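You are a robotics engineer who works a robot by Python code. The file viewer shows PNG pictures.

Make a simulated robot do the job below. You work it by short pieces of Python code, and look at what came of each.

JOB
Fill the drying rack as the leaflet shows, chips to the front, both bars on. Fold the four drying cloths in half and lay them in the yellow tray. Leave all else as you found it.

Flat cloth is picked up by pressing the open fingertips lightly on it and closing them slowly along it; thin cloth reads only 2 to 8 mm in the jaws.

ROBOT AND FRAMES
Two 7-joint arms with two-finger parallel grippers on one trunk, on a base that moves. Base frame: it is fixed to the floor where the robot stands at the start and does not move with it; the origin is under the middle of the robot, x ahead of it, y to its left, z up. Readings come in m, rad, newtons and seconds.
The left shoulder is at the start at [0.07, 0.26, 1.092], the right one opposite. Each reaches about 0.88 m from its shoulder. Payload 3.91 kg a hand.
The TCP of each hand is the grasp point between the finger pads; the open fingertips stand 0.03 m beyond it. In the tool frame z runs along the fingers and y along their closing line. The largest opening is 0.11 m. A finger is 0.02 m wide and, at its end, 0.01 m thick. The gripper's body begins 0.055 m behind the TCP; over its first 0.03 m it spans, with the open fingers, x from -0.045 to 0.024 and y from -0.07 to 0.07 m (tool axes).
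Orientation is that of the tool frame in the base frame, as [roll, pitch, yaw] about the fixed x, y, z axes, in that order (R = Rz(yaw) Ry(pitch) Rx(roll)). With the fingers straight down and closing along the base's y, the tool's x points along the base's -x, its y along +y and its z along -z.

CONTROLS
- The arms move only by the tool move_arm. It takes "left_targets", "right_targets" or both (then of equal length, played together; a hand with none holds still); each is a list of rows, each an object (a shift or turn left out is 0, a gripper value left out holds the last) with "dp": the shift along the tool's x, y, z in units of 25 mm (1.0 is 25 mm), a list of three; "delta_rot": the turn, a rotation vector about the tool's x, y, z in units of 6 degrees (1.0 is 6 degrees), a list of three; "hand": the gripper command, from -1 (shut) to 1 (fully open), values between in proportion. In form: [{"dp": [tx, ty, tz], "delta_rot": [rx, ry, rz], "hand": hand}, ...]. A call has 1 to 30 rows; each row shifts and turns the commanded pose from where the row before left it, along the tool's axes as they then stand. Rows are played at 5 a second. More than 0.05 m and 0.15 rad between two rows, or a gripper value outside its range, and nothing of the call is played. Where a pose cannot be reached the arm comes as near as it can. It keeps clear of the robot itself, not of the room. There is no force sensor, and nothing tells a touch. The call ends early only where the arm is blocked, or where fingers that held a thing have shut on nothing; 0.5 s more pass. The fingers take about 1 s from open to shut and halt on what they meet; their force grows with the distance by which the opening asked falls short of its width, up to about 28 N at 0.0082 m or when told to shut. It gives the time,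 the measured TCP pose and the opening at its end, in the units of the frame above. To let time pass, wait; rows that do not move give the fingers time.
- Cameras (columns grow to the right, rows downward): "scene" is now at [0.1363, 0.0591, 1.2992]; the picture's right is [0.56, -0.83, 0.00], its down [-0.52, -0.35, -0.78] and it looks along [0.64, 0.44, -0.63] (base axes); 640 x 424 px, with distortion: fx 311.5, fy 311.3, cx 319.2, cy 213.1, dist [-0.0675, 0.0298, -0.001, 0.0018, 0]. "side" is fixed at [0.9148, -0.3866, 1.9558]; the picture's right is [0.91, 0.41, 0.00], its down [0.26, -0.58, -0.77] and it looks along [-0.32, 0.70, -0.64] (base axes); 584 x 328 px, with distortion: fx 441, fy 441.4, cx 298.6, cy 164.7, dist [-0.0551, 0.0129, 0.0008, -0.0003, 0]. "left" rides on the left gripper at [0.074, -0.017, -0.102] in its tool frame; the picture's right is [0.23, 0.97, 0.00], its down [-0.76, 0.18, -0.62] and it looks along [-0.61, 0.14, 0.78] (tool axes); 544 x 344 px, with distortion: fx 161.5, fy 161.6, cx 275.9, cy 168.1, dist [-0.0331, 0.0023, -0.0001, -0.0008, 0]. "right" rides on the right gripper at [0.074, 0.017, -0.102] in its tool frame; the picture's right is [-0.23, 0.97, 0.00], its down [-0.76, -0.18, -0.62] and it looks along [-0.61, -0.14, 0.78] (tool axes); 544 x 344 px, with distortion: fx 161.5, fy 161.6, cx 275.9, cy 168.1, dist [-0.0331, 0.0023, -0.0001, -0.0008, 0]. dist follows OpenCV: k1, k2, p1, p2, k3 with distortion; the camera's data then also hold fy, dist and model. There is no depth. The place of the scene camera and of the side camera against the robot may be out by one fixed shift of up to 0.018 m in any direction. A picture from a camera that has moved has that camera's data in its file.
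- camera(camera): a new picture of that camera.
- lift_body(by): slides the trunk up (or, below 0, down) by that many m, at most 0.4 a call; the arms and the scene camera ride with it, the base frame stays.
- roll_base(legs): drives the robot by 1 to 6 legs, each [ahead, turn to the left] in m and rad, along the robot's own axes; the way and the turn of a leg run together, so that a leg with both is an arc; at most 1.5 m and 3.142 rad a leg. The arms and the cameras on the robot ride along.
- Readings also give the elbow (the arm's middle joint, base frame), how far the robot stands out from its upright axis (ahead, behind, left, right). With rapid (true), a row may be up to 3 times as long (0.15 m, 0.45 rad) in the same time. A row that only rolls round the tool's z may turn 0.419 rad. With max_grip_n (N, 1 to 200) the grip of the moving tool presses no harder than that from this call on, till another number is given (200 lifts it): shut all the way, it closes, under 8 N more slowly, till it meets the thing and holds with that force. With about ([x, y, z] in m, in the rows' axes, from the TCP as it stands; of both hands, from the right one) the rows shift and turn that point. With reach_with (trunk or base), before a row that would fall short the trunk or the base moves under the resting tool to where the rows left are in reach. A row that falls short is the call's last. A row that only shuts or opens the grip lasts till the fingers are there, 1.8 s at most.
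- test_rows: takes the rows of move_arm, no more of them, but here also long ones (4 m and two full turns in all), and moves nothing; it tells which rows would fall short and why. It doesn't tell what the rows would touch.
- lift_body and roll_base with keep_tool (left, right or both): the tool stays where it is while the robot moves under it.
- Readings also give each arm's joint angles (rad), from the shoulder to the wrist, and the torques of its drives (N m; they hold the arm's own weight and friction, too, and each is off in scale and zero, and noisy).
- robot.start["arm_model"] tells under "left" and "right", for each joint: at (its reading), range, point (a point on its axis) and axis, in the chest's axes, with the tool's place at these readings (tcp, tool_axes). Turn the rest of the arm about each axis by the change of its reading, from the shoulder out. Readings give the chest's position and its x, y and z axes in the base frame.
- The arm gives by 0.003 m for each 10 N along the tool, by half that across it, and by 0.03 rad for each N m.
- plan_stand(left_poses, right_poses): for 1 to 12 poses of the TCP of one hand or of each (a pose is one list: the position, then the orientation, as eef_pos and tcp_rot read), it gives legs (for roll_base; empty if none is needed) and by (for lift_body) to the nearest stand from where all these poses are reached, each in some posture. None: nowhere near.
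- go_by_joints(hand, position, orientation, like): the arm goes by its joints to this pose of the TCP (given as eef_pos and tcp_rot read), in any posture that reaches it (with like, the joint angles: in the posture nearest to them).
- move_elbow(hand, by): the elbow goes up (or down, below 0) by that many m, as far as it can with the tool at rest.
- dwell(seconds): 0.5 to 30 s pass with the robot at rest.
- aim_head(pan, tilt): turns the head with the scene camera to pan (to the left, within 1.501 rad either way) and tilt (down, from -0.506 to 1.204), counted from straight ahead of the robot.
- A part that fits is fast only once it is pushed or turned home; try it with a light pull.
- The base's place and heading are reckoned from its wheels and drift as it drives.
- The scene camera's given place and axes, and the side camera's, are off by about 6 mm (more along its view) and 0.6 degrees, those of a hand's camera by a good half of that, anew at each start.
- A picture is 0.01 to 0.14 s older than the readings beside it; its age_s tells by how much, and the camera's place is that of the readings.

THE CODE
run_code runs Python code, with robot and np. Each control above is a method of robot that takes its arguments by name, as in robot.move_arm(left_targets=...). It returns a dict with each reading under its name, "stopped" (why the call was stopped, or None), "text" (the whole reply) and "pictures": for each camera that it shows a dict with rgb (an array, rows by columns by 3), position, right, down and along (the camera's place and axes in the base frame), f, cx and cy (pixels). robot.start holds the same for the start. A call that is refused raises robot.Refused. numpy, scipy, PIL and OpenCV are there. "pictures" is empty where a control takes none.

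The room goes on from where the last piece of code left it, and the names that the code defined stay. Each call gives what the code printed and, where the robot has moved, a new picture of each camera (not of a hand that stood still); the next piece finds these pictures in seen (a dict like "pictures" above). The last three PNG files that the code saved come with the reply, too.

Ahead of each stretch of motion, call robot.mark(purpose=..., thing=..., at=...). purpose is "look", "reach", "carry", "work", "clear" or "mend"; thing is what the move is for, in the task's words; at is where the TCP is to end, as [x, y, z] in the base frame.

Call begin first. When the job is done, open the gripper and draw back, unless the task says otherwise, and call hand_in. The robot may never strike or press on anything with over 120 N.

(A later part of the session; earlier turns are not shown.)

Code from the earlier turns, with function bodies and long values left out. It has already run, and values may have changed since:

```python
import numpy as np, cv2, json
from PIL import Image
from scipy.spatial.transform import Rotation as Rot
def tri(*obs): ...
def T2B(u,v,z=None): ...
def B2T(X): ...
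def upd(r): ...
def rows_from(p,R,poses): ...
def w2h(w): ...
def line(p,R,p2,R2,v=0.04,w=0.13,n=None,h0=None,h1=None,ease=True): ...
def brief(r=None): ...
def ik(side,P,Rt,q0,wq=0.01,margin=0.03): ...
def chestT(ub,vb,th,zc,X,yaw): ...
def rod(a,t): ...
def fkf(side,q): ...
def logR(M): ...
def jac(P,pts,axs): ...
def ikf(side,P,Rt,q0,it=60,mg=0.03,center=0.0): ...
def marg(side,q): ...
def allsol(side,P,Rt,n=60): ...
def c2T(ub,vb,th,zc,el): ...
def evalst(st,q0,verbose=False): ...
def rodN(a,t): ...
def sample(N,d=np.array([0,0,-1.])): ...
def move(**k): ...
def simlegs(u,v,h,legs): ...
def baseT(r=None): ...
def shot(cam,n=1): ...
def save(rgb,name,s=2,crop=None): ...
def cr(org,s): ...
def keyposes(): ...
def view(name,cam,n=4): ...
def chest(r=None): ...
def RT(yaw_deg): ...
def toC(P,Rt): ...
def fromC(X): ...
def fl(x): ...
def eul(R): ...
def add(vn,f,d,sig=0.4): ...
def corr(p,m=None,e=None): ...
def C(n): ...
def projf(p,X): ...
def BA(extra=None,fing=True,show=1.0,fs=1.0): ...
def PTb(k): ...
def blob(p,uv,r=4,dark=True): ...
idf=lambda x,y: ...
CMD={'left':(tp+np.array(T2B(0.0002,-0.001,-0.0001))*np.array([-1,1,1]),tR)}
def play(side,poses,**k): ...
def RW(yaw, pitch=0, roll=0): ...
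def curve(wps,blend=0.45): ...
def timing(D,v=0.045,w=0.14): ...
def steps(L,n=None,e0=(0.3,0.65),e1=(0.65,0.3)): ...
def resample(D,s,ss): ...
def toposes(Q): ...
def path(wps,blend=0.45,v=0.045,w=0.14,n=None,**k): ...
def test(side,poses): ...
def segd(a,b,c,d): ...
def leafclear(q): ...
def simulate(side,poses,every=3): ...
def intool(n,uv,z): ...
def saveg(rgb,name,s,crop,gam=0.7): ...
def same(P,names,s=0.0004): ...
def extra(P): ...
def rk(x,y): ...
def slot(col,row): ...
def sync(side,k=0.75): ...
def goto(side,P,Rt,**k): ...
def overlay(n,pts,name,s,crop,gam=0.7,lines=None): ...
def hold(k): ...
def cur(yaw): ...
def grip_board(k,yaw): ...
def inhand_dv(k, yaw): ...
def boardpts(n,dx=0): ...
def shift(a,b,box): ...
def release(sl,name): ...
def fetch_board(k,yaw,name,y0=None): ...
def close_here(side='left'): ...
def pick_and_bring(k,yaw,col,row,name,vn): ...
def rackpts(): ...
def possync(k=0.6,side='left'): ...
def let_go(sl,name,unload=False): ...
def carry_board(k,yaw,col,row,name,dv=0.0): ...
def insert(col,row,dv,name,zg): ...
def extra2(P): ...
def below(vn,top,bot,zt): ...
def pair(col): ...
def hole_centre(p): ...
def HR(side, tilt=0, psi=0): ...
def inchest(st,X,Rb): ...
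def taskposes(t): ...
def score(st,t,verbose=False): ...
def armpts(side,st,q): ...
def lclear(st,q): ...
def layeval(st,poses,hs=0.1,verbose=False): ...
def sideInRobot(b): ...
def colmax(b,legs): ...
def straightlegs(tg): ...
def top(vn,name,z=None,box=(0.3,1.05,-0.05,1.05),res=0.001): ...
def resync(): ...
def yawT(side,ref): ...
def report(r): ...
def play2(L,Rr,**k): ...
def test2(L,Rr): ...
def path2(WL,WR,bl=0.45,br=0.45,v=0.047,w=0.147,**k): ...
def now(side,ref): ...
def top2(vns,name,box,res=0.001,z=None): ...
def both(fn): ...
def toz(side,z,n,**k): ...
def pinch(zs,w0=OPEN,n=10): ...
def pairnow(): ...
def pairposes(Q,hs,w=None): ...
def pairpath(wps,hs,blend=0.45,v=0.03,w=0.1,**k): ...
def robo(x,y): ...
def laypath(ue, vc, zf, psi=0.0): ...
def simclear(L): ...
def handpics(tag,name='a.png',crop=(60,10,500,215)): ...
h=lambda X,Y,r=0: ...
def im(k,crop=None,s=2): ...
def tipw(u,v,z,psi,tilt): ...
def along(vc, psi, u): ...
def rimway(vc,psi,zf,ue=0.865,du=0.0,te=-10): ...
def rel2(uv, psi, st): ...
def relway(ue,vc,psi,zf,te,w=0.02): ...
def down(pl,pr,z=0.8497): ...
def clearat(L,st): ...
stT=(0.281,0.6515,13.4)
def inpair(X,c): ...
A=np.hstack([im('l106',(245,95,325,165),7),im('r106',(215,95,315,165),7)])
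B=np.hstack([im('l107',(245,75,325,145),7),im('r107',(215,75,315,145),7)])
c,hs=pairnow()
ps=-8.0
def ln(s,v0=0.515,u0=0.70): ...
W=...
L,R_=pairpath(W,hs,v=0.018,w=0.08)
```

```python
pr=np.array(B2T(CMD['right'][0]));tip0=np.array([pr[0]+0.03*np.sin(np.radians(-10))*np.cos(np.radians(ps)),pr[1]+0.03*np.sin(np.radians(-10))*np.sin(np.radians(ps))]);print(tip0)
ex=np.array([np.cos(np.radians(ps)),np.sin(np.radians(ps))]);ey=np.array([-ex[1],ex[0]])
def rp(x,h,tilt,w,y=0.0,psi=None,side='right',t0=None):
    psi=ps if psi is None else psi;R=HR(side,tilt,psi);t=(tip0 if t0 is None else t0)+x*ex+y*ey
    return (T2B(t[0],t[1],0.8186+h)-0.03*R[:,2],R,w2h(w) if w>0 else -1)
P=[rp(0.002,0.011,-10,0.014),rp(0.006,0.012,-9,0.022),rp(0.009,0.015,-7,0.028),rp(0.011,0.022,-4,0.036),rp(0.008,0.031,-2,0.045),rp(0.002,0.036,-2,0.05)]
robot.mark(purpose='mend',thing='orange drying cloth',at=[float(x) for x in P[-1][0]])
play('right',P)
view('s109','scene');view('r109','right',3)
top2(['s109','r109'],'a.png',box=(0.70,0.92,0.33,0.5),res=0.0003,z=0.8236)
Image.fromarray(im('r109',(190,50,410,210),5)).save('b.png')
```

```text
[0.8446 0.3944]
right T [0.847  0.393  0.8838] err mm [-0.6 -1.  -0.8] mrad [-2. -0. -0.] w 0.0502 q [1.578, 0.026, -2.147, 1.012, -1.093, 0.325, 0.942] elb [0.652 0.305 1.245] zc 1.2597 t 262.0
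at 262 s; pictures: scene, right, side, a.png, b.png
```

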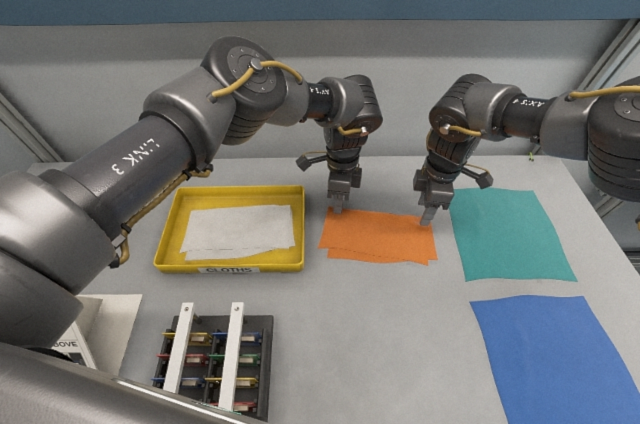

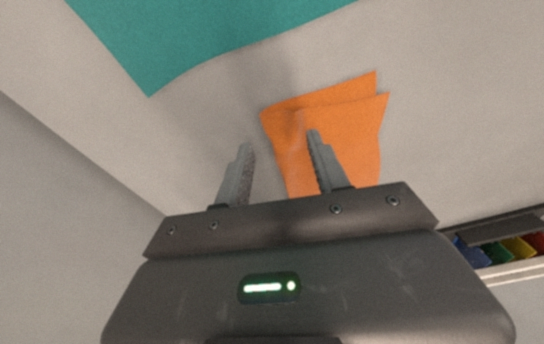

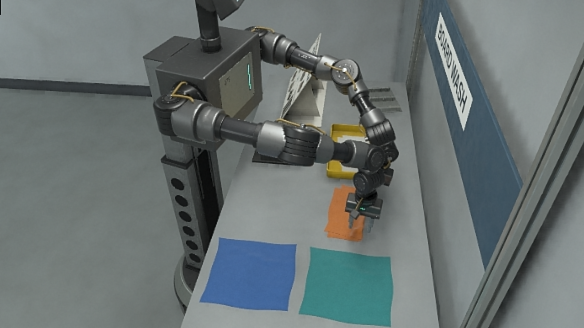

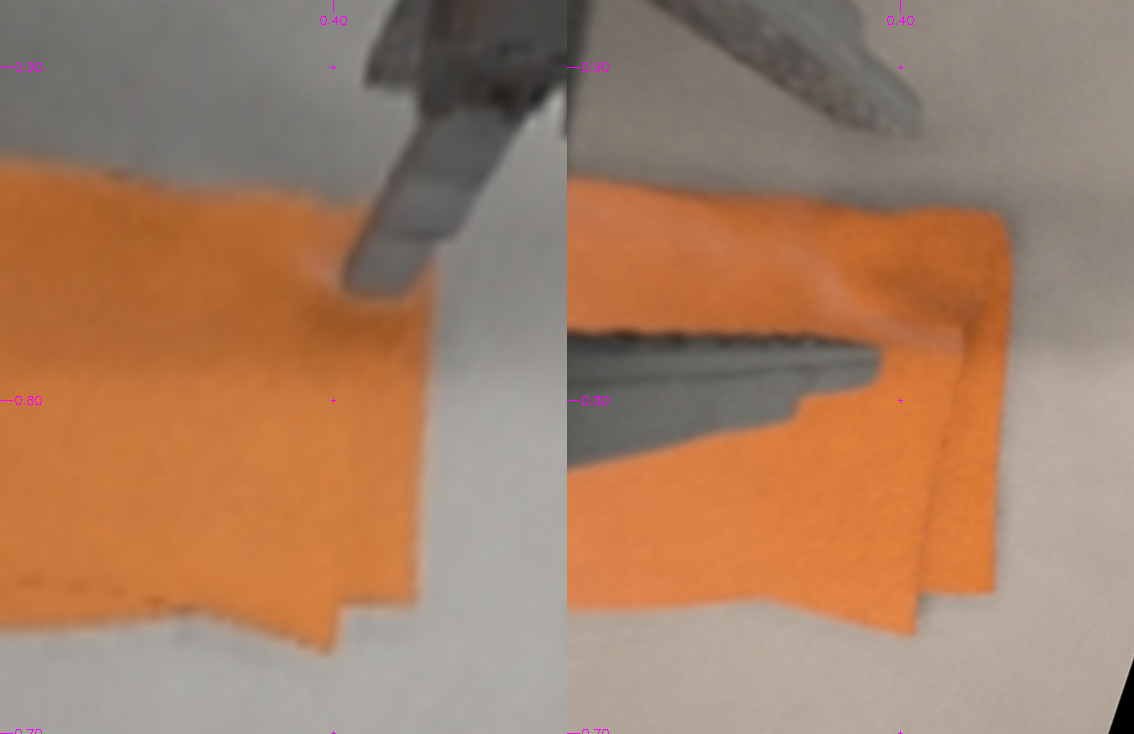

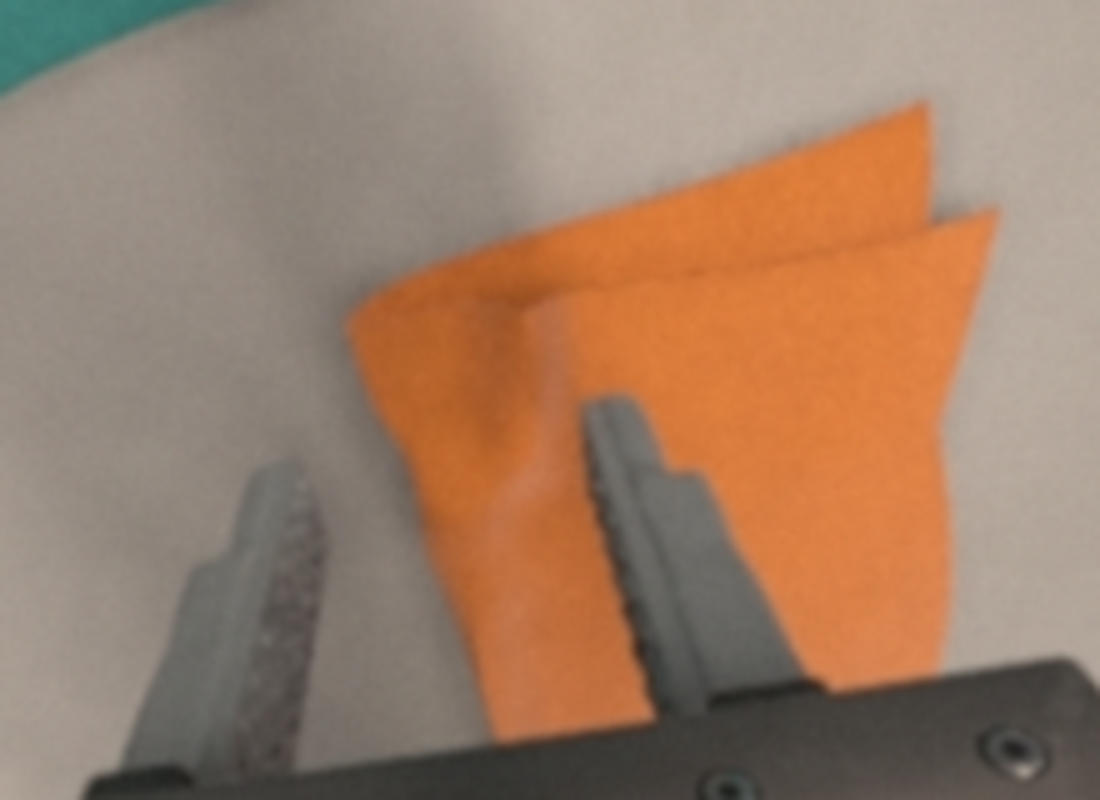

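```python
t1=np.array([0.8365,0.3995])
hc=0.8536-0.03-0.8186
P=[rp(0,0.024,0,0.051,t0=t1),rp(0,0.013,0,0.051,t0=t1),rp(0,0.008,0,0.051,t0=t1),rp(0,hc,0,0.051,t0=t1),rp(0,hc,0,0.051,t0=t1)]
for i in range(1,7):P.append(rp(0.0013*i,hc,0,0.051-0.0035*i,t0=t1))
robot.mark(purpose='mend',thing='orange drying cloth',at=[float(x) for x in P[-1][0]])
play('right',P)
view('s110','scene');view('r110','right',3)
top2(['s110','r110'],'a.png',box=(0.70,0.92,0.33,0.5),res=0.0003,z=0.8236)
Image.fromarray(im('r110',(200,40,420,200),5)).save('b.png')
```

```text
right T [0.8435 0.3974 0.8531] err mm [-0.7 -1.  -0.5] mrad [ 3.  3. -0.] w 0.0294 q [1.52, 0.033, -2.138, 1.021, -1.045, 0.244, 0.956] elb [0.65  0.302 1.224] zc 1.2597 t 264.5
at 265 s; pictures: scene, right, side, a.png, b.png
```

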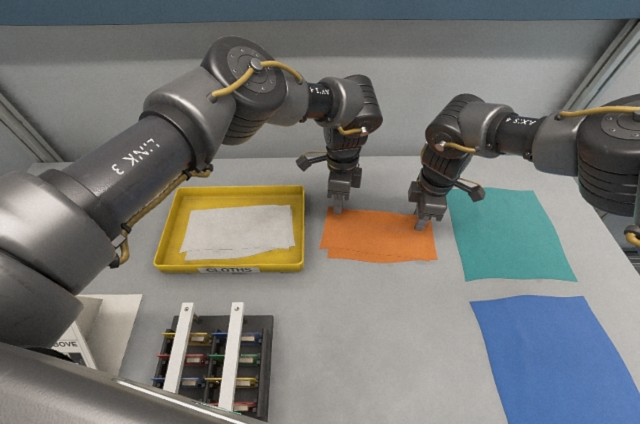

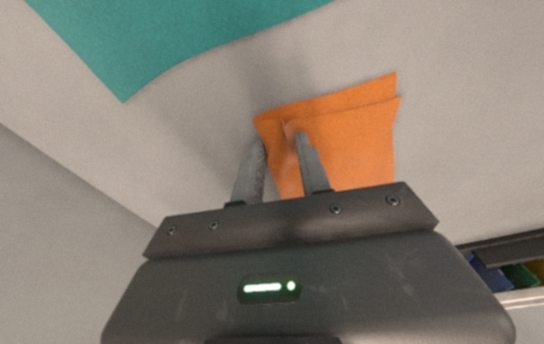

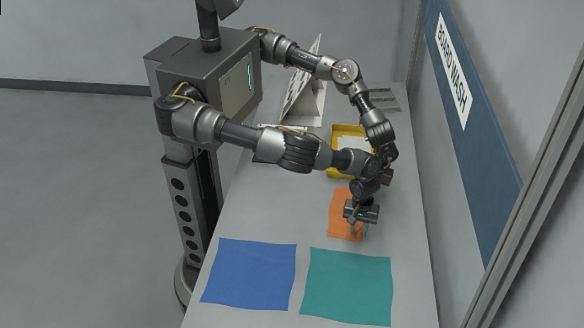

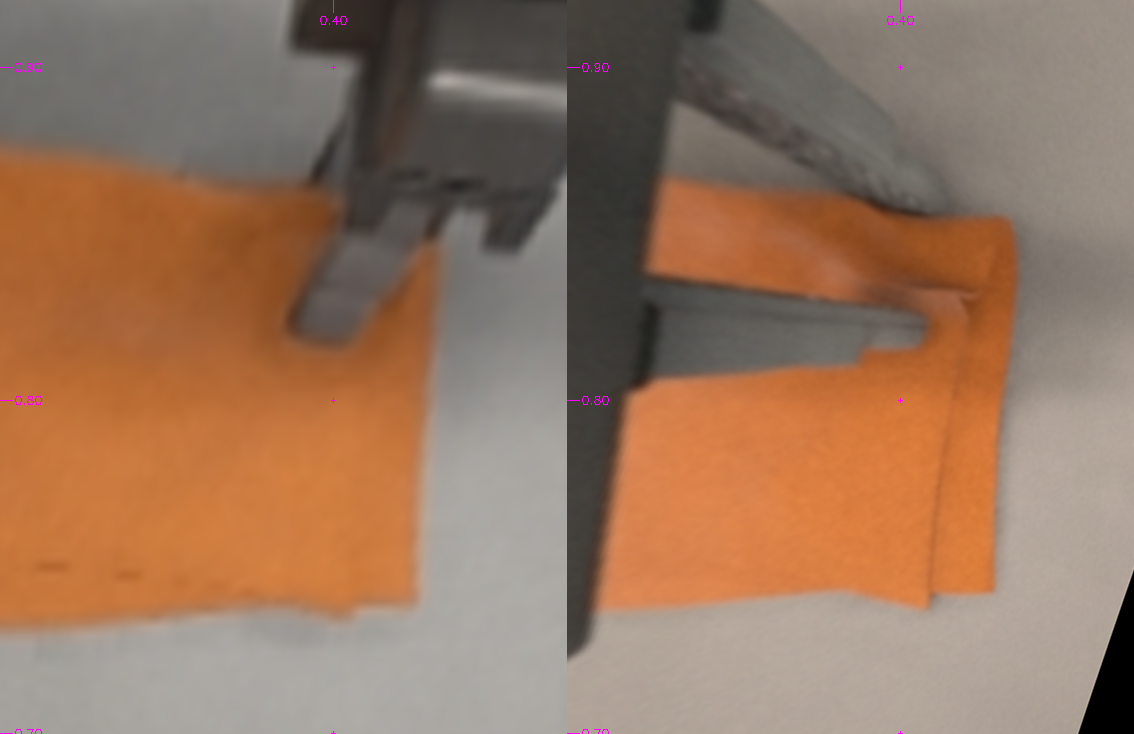

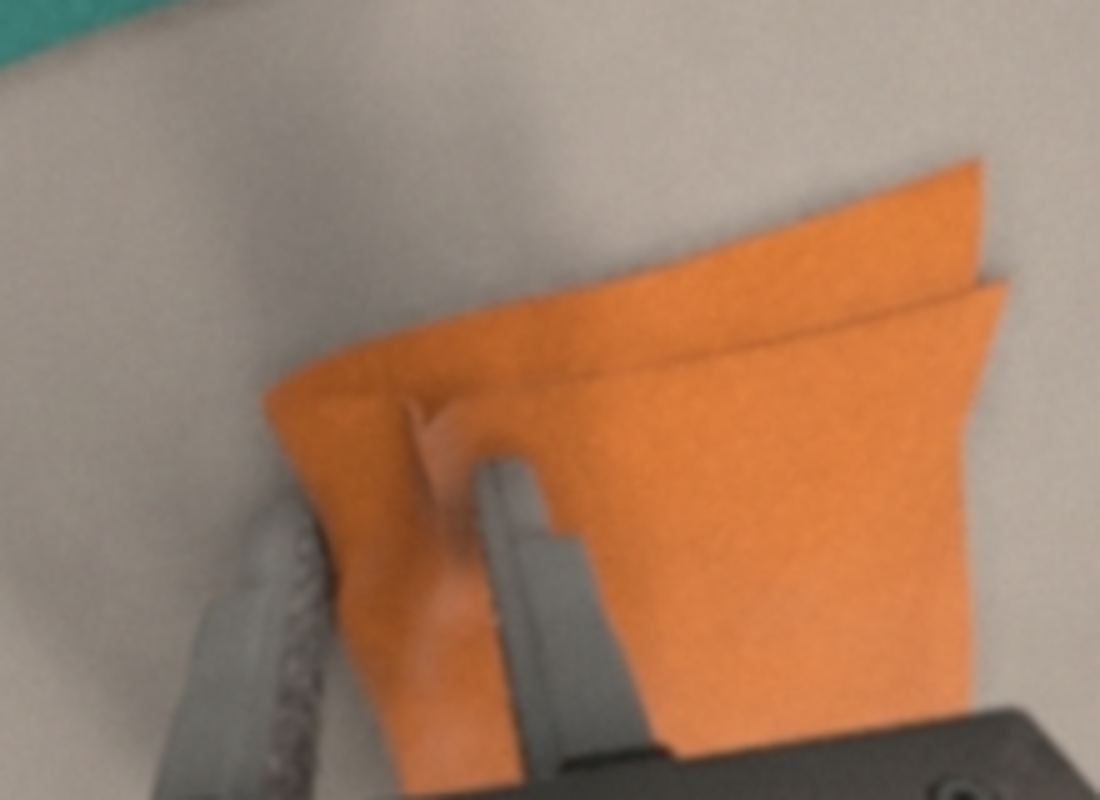

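```python
hc=0.8532-0.03-0.8186
P=[rp(0.0078+0.0015*i,hc,0,0.030-0.0035*i,t0=t1) for i in range(1,6)]
P+=[rp(0.017,hc,0,-1,t0=t1),rp(0.019,hc,0,-1,t0=t1),rp(0.019,hc,0,-1,t0=t1)]
play('right',P)
view('s111','scene');view('r111','right',3)
top2(['s111','r111'],'a.png',box=(0.70,0.92,0.33,0.5),res=0.0003,z=0.8236)
Image.fromarray(im('r111',(200,40,420,200),5)).save('b.png')
top2(['s111'],'c.png',box=(0.66,0.96,0.31,0.68),res=0.0005)
```

```text
right T [0.8539 0.3961 0.8532] err mm [-1.4 -0.8  0. ] mrad [6. 6. 2.] w 0.004 q [1.511, 0.002, -2.159, 0.934, -1.047, 0.293, 0.916] elb [0.653 0.314 1.22 ] zc 1.2597 t 266.2
at 266 s; pictures: scene, right, side, a.png, b.png, c.png
```

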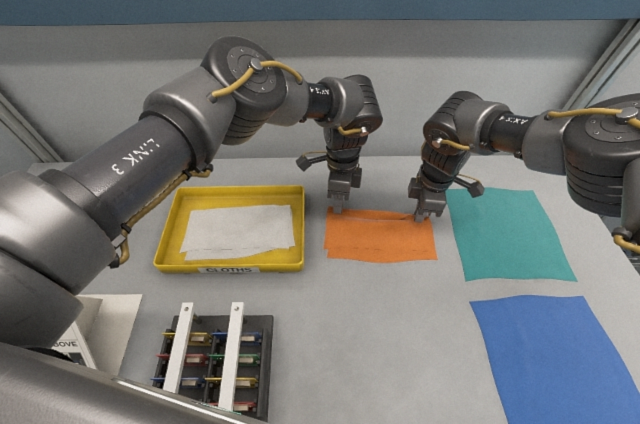

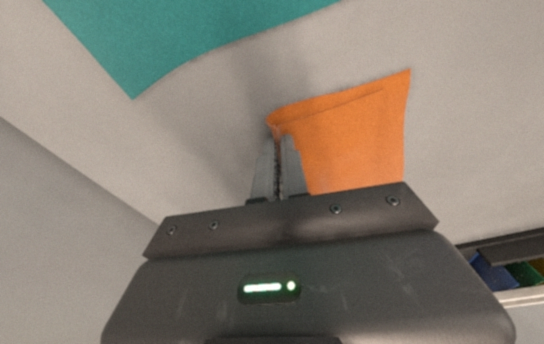

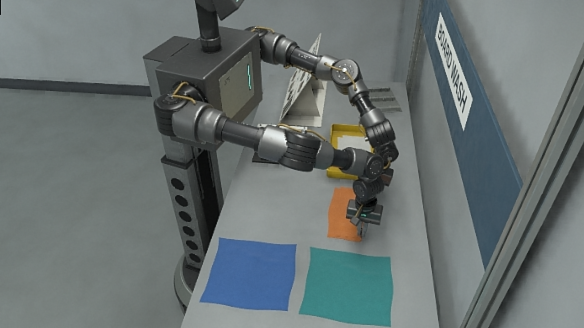

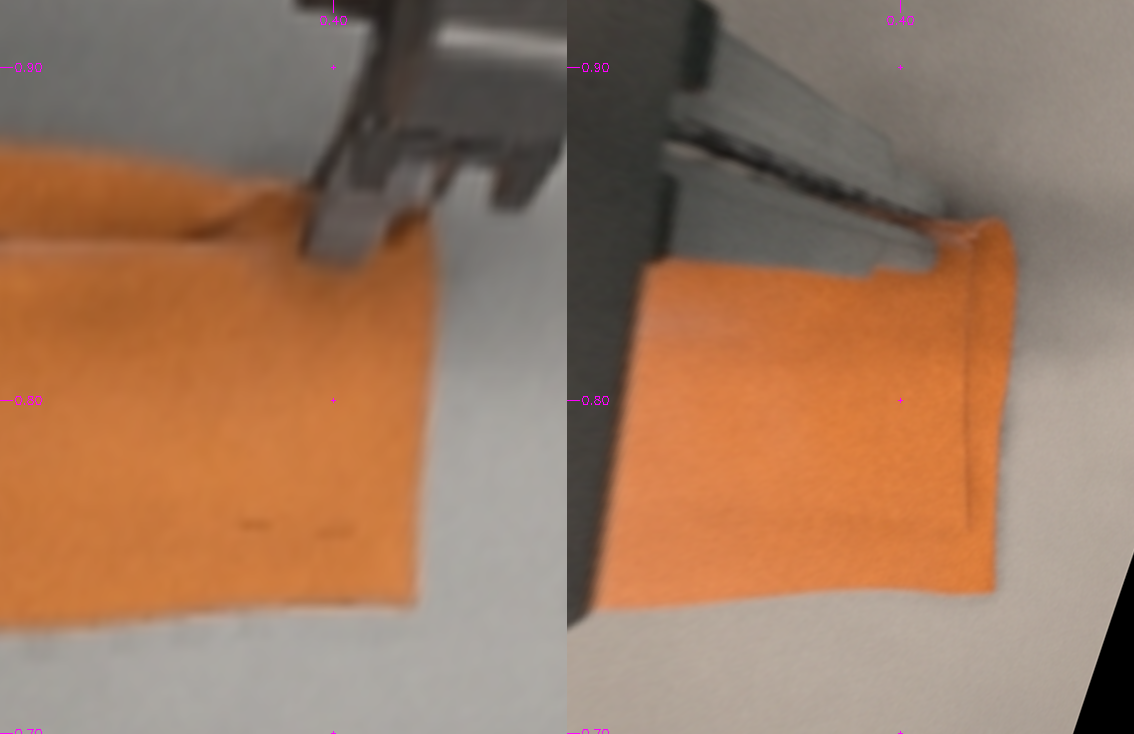

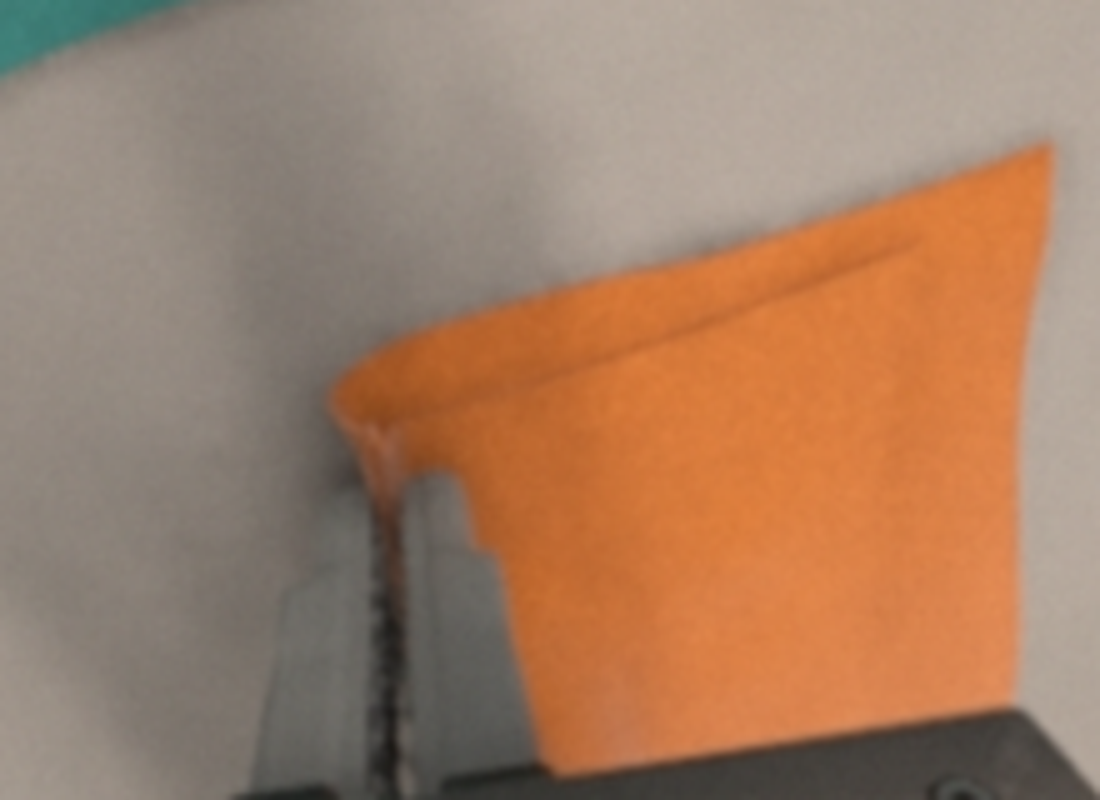

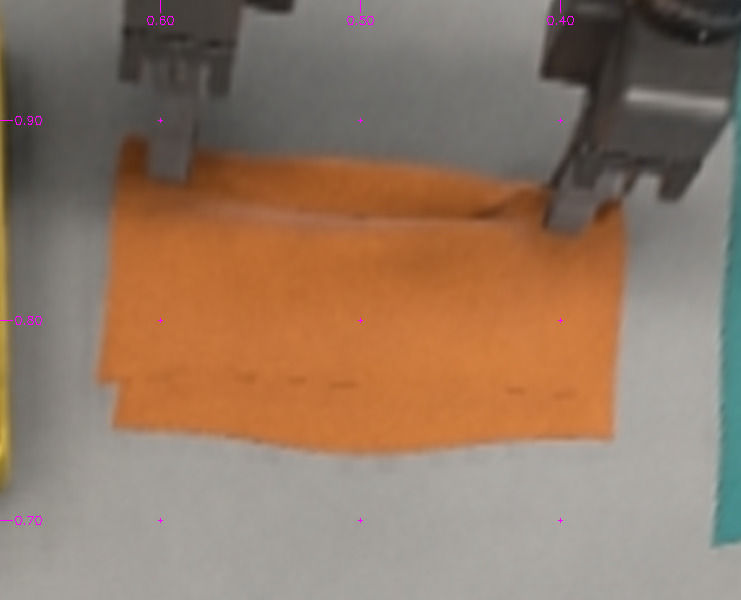

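```python
def blendin(Ls,side,start,n=4):
    # fade the gap between the hand's present pose and the path's first pose out over n rows
    p0,R0=CMD[side];dp=p0-start[0];rv=Rot.from_matrix(R0@start[1].T).as_rotvec();o=[]
    for i,(p,R,h) in enumerate(Ls):
        f=max(0,1-(i+1)/n);o.append((p+dp*f,Rot.from_rotvec(rv*f).as_matrix()@R,h))
    return o
resync()
tl=B2T(CMD['left'][0]+0.03*CMD['left'][1][:,2]);tr_=B2T(CMD['right'][0]+0.03*CMD['right'][1][:,2]);d=np.array(tl)-np.array(tr_);m=(np.array(tl)+np.array(tr_))/2
psi0=np.degrees(np.arctan2(-d[0],d[1]));hs=np.linalg.norm(d[:2])/2;print(tl,tr_,psi0,hs)
c=tipw(*m,psi0,-5)
uv,pe=rel2((0.715,0.805),1.3,stT)
W=[c,tipw(0.83,0.498,0.90,psi0,-8),tipw(0.775,0.515,0.99,-12,-12),[*uv,1.035,pe,-15,0]]
L,R_=pairpath(W,hs,v=0.022,w=0.08);s0=pairposes([c],hs)
L=blendin(L,'left',s0[0][0]);R_=blendin(R_,'right',s0[1][0])
if test2(L,R_):
    robot.mark(purpose='carry',thing='orange drying cloth',at=[float(x) for x in L[-1][0]])
    play2(L,R_)
    view('s112','scene');handpics('112','a.png')
    Image.fromarray(im('s112',(180,100,460,330),4)).save('b.png')
```

```text
[0.8719 0.5927 0.8299] [0.8537 0.3962 0.8232] -5.2841827361279226 0.09862986347970887
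15 every row is in reach
left T [0.775  0.6738 1.0337] err [-0.2  0.6 -1.3] mrad [-5. -1.  9.] w 0.0021 q [1.911, 0.26, -2.03, 1.737, -1.244, 0.51, 1.216] elb [0.77 0.87 1.37]
right T [0.6864 0.4981 1.0342] err [-0.5  1.3 -0.8] mrad [-9. -6.  4.] w 0.0038 q [1.852, 0.15, -1.878, 1.806, -1.178, 0.452, 1.883] elb [0.63 0.27 1.36]
zc 1.2631 t 270.5
at 271 s; pictures: scene, right, left, side, a.png, b.png
```

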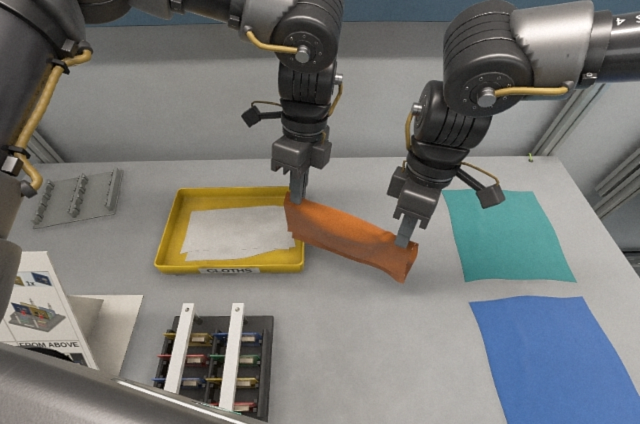

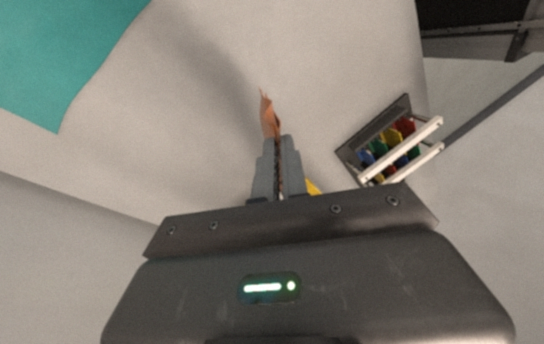

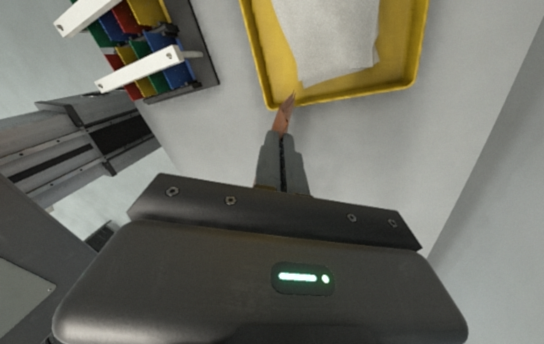

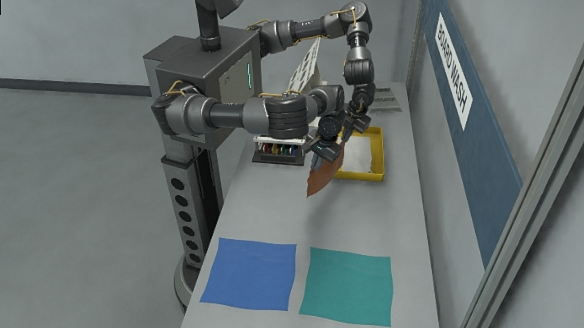

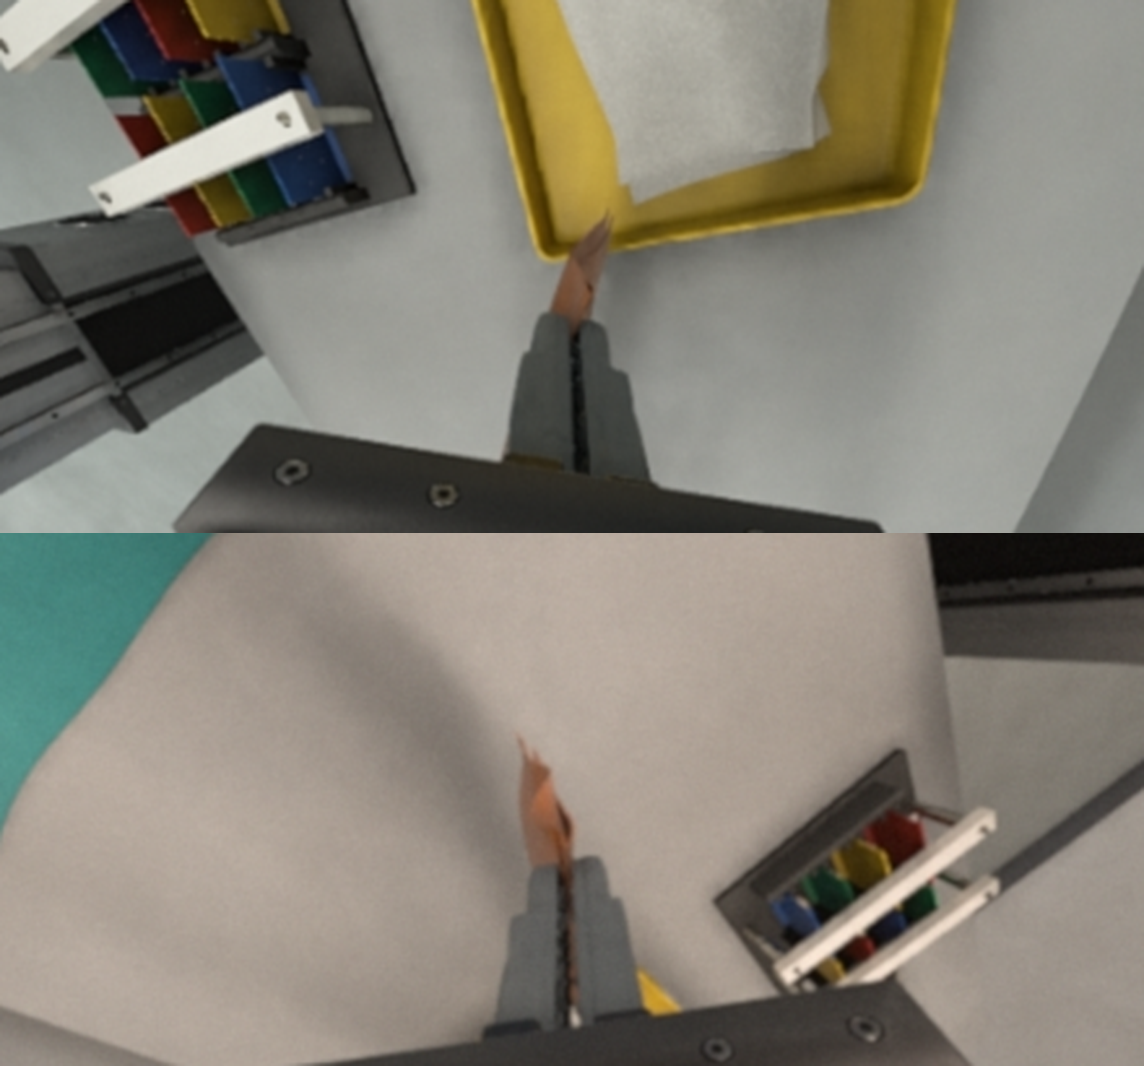

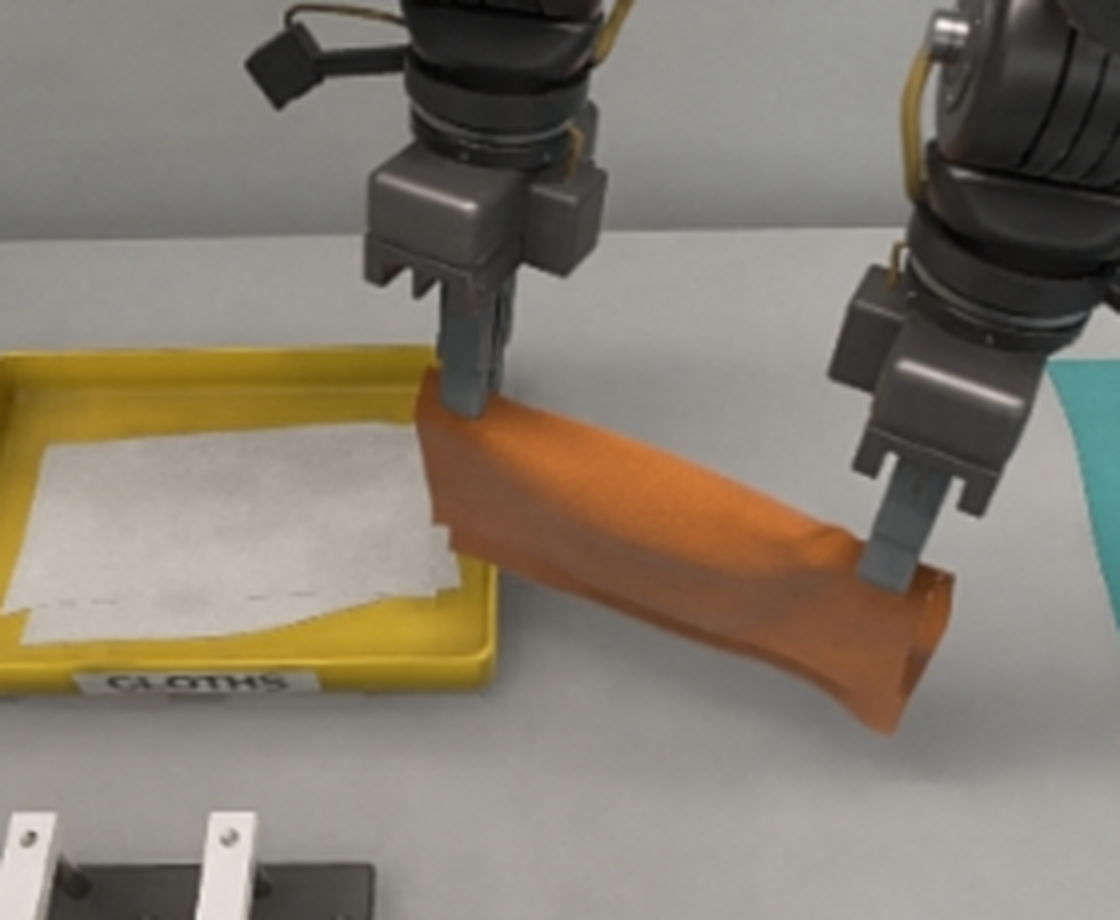

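```python
b=baseT();legs=[[0.0,float(np.radians(13.4)-b[2])]];print(colmax(b,legs))
robot.mark(purpose='carry',thing='orange drying cloth',at=[float(x) for x in T2B(0.713,0.904,1.035)])
r=robot.roll_base(legs=legs);upd(r);resync();print(baseT(),np.degrees(baseT()[2]),r['stopped'],pairnow())
view('s113','scene')
top2(['s103','s113'],'a.png',box=(0.66,0.96,0.64,1.04),res=0.0006,z=0.857)
```

```text
0.239
[0.279  0.6531 0.2413] 13.82619983462987 None ([np.float64(0.7089313528237354), np.float64(0.806715649707819), np.float64(1.03355), np.float64(1.4700514035954484), 0, 0], np.float64(0.09785950388184073))
at 274 s; pictures: scene, right, left, side, a.png
```

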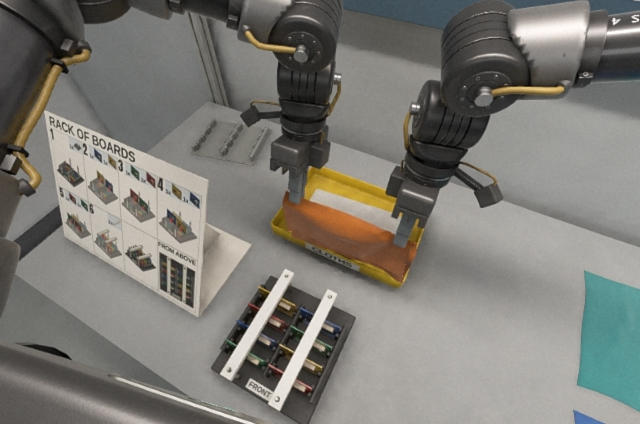

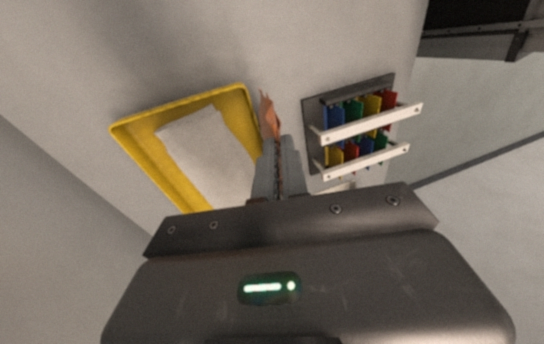

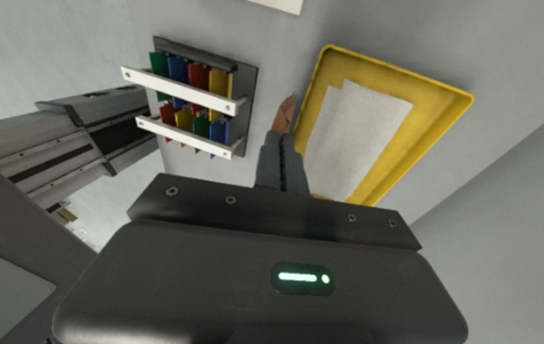

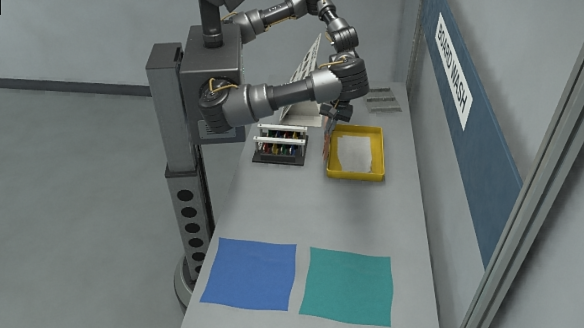

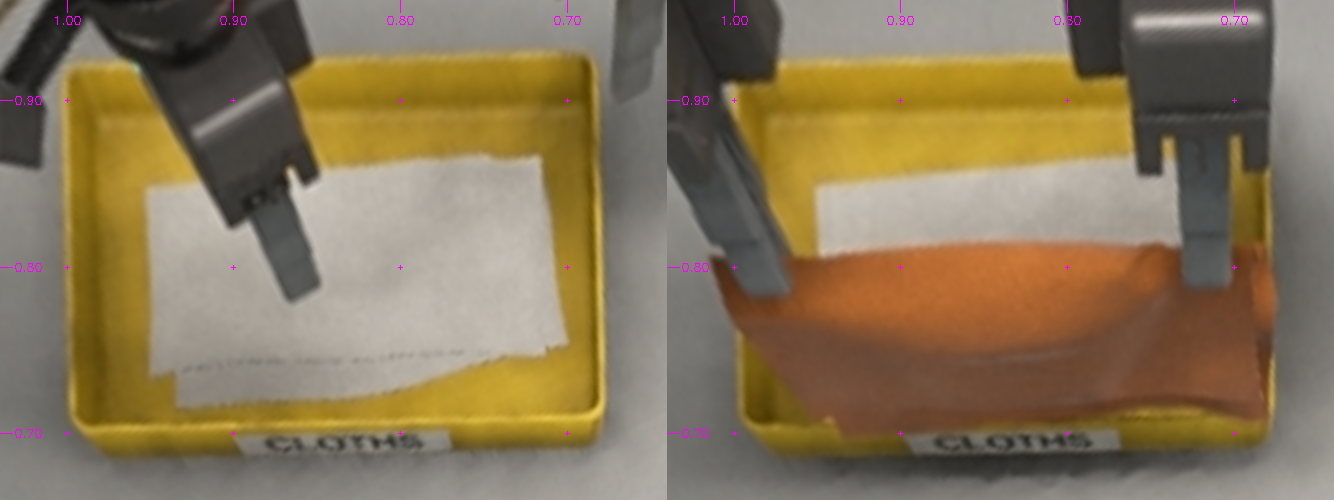

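```python
c,hs=pairnow();c[4]=-15
W=rimway(0.839,-1.5,0.829,ue=0.868,te=-6)
for w in W:w[1]=0.839
W[0][1]=0.83;W[1][1]=0.835
La,Ra=pairpath([c]+W,hs,v=0.017,w=0.1)
ok=test2(La,Ra);print(simclear(La))
if ok and min(simclear(La))>0.11:
    robot.mark(purpose='carry',thing='orange drying cloth',at=[float(x) for x in La[-1][0]])
    play2(La,Ra)
    view('s114','scene');handpics('114','b.png')
    top('s114','a.png',box=(0.68,0.96,0.65,1.02),res=0.0005,z=0.829)
```

```text
19 every row is in reach
[0.143, 0.135, 0.126, 0.125, 0.13, 0.139, 0.152, 0.166, 0.181, 0.195, 0.192, 0.187, 0.181, 0.176, 0.171, 0.167, 0.161, 0.155, 0.153]
left T [0.8731 0.9375 0.8687] err [-0.6  0.7 -0.1] mrad [ 2.  2. -1.] w 0.0021 q [1.487, -0.134, -2.409, 0.559, -1.082, 0.679, 0.593] elb [0.66 0.94 1.21]
right T [0.8681 0.742  0.8688] err [-0.5  0.8 -0. ] mrad [-4. -0. -2.] w 0.0038 q [1.553, -0.11, -2.246, 0.934, -1.011, 0.469, 1.421] elb [0.75 0.57 1.24]
zc 1.2633 t 279.2
at 279 s; pictures: scene, right, left, side, b.png, a.png
```

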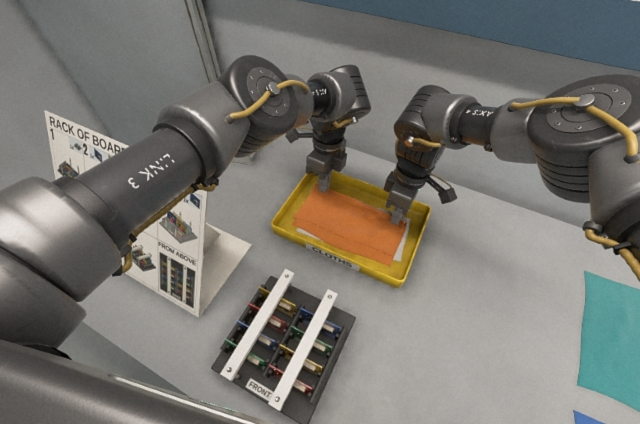

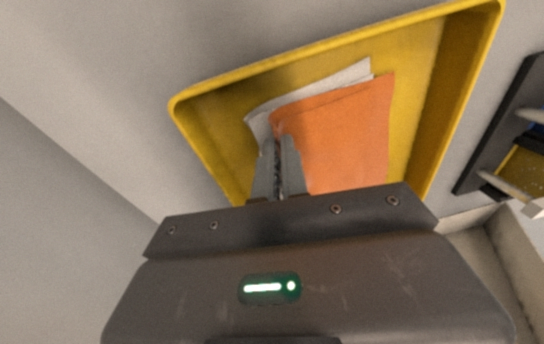

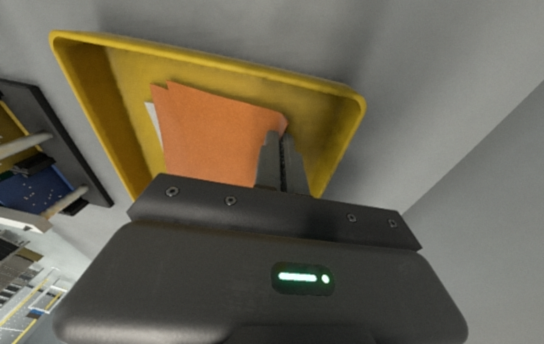

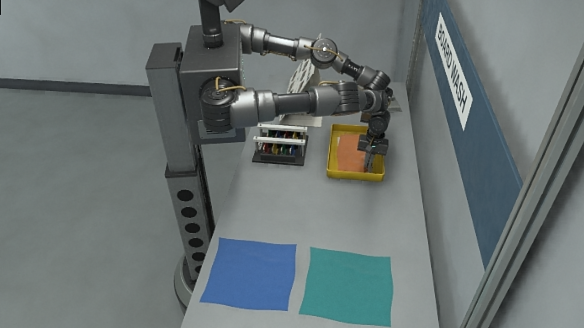

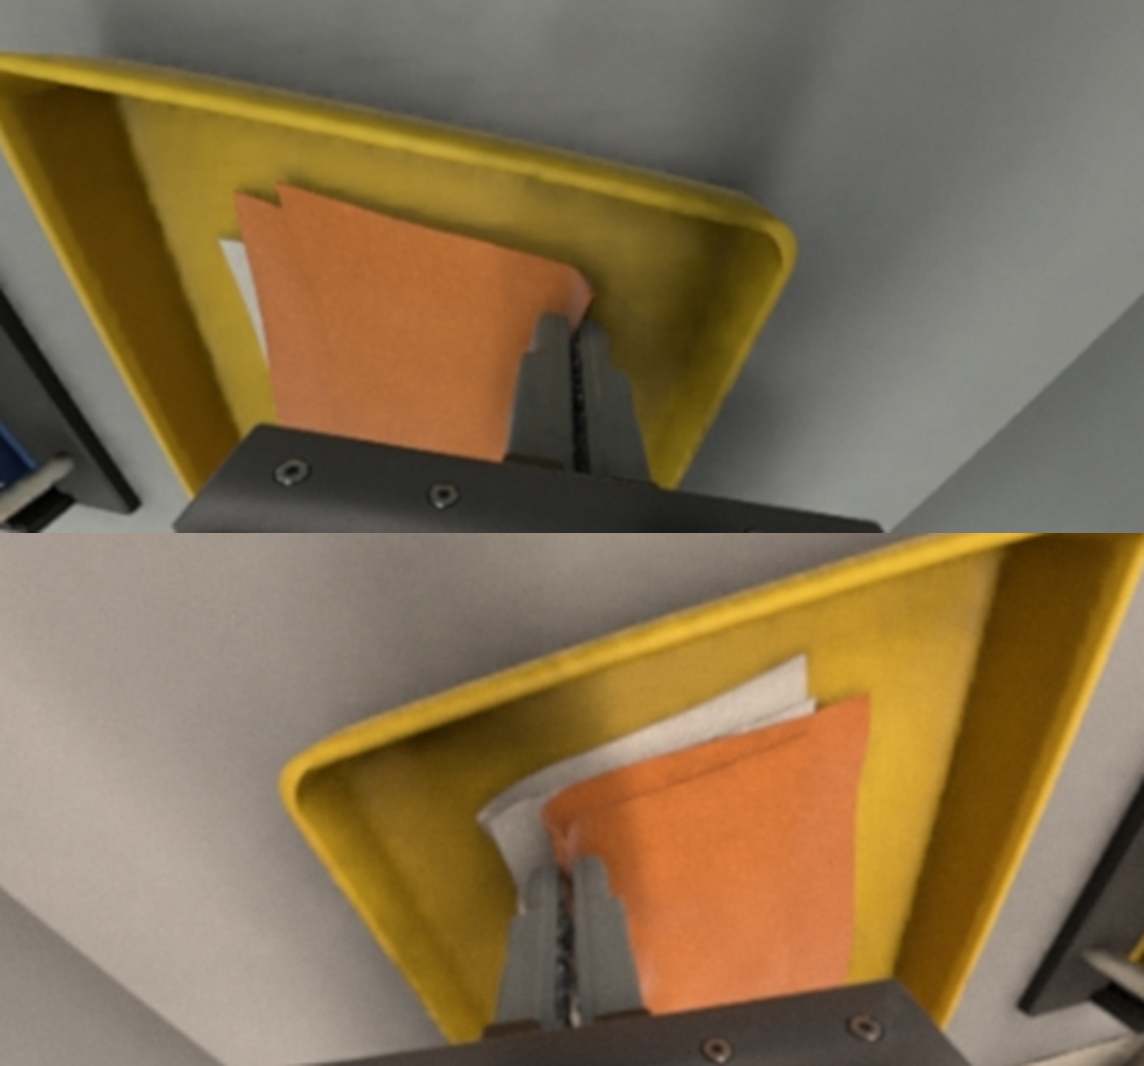

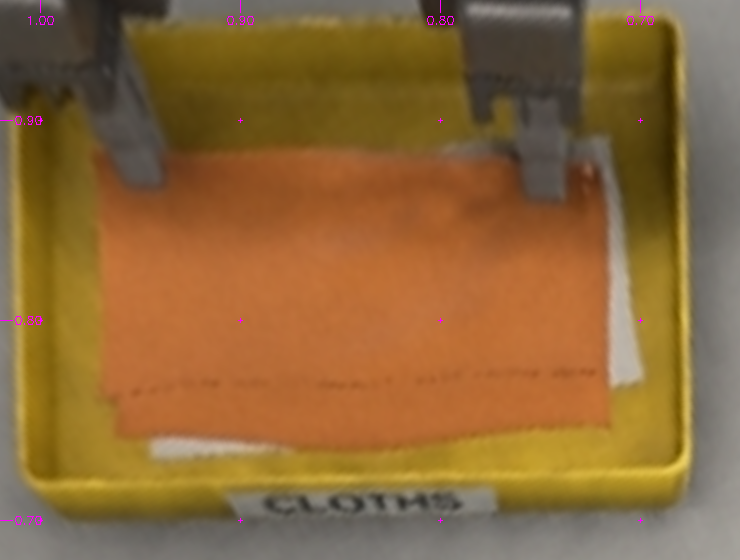

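```python
top2(['s104','s46'],'a.png',box=(0.35,1.0,0.02,0.36),res=0.0007)
b=baseT()
for h in(-41,-44,-47,-50):
    print(h,colmax(b,[[0,np.radians(h)-b[2]]]))
stB=(b[0],b[1],-46)
uv,pe=rel2((0.527,0.195),0,stB);print(uv,pe)
c,hs=pairnow()
Wr=relway(0.868,0.839,-1.5,0.829,-6)
Q=[Wr[0][:6]+[0.013],Wr[1],Wr[1]]
D=curve(Wr[1:]+[[0.868,0.825,0.95,4,0,0,0.035],[*uv,0.96,pe,0,0,0.05]],[0.45,0.45,0.04]);s=timing(D,0.03,0.12)
Q=np.vstack([Q,resample(D,s,steps(s[-1],e0=(0.2,0.33,0.45,0.65,0.85)))])
L,R_=pairposes(Q,hs);ok=test2(L,R_);print(simclear(L));print(Q.round(3))
```

```text
-41 0.301
-44 0.308
-47 0.314
-50 0.321
[np.float64(0.7996286517235659), np.float64(0.6372634384451661)] 59.82619983462987
18 every row is in reach
[0.147, 0.147, 0.147, 0.15, 0.154, 0.162, 0.174, 0.189, 0.197, 0.196, 0.193, 0.189, 0.186, 0.184, 0.189, 0.197, 0.204, 0.207]
[[ 0.871  0.839  0.869 -1.5   -6.     0.     0.013]
 [ 0.872  0.839  0.871 -1.5   -4.     0.     0.02 ]
 [ 0.872  0.839  0.871 -1.5   -4.     0.     0.02 ]
 [ 0.875  0.839  0.875 -1.5   -3.169  0.     0.02 ]
 [ 0.88   0.839  0.883 -1.5   -1.91   0.     0.02 ]
 [ 0.883  0.839  0.896 -1.49  -0.714  0.     0.02 ]
 [ 0.881  0.836  0.914 -0.26  -0.069  0.     0.023]
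 [ 0.873  0.829  0.935  2.442  0.     0.     0.03 ]
 [ 0.863  0.81   0.95   8.343  0.     0.     0.036]
 [ 0.855  0.789  0.952 14.819  0.     0.     0.038]
 [ 0.847  0.767  0.953 21.295  0.     0.     0.04 ]
 [ 0.839  0.745  0.954 27.77   0.     0.     0.041]
 [ 0.831  0.723  0.955 34.246  0.     0.     0.043]
 [ 0.823  0.702  0.957 40.722  0.     0.     0.045]
 [ 0.815  0.68   0.958 47.198  0.     0.     0.047]
 [ 0.807  0.658  0.959 53.674  0.     0.     0.048]
 [ 0.802  0.644  0.96  57.883  0.     0.     0.049]
 [ 0.8    0.637  0.96  59.826  0.     0.     0.05 ]]
at 279 s; pictures: scene, side, a.png
```

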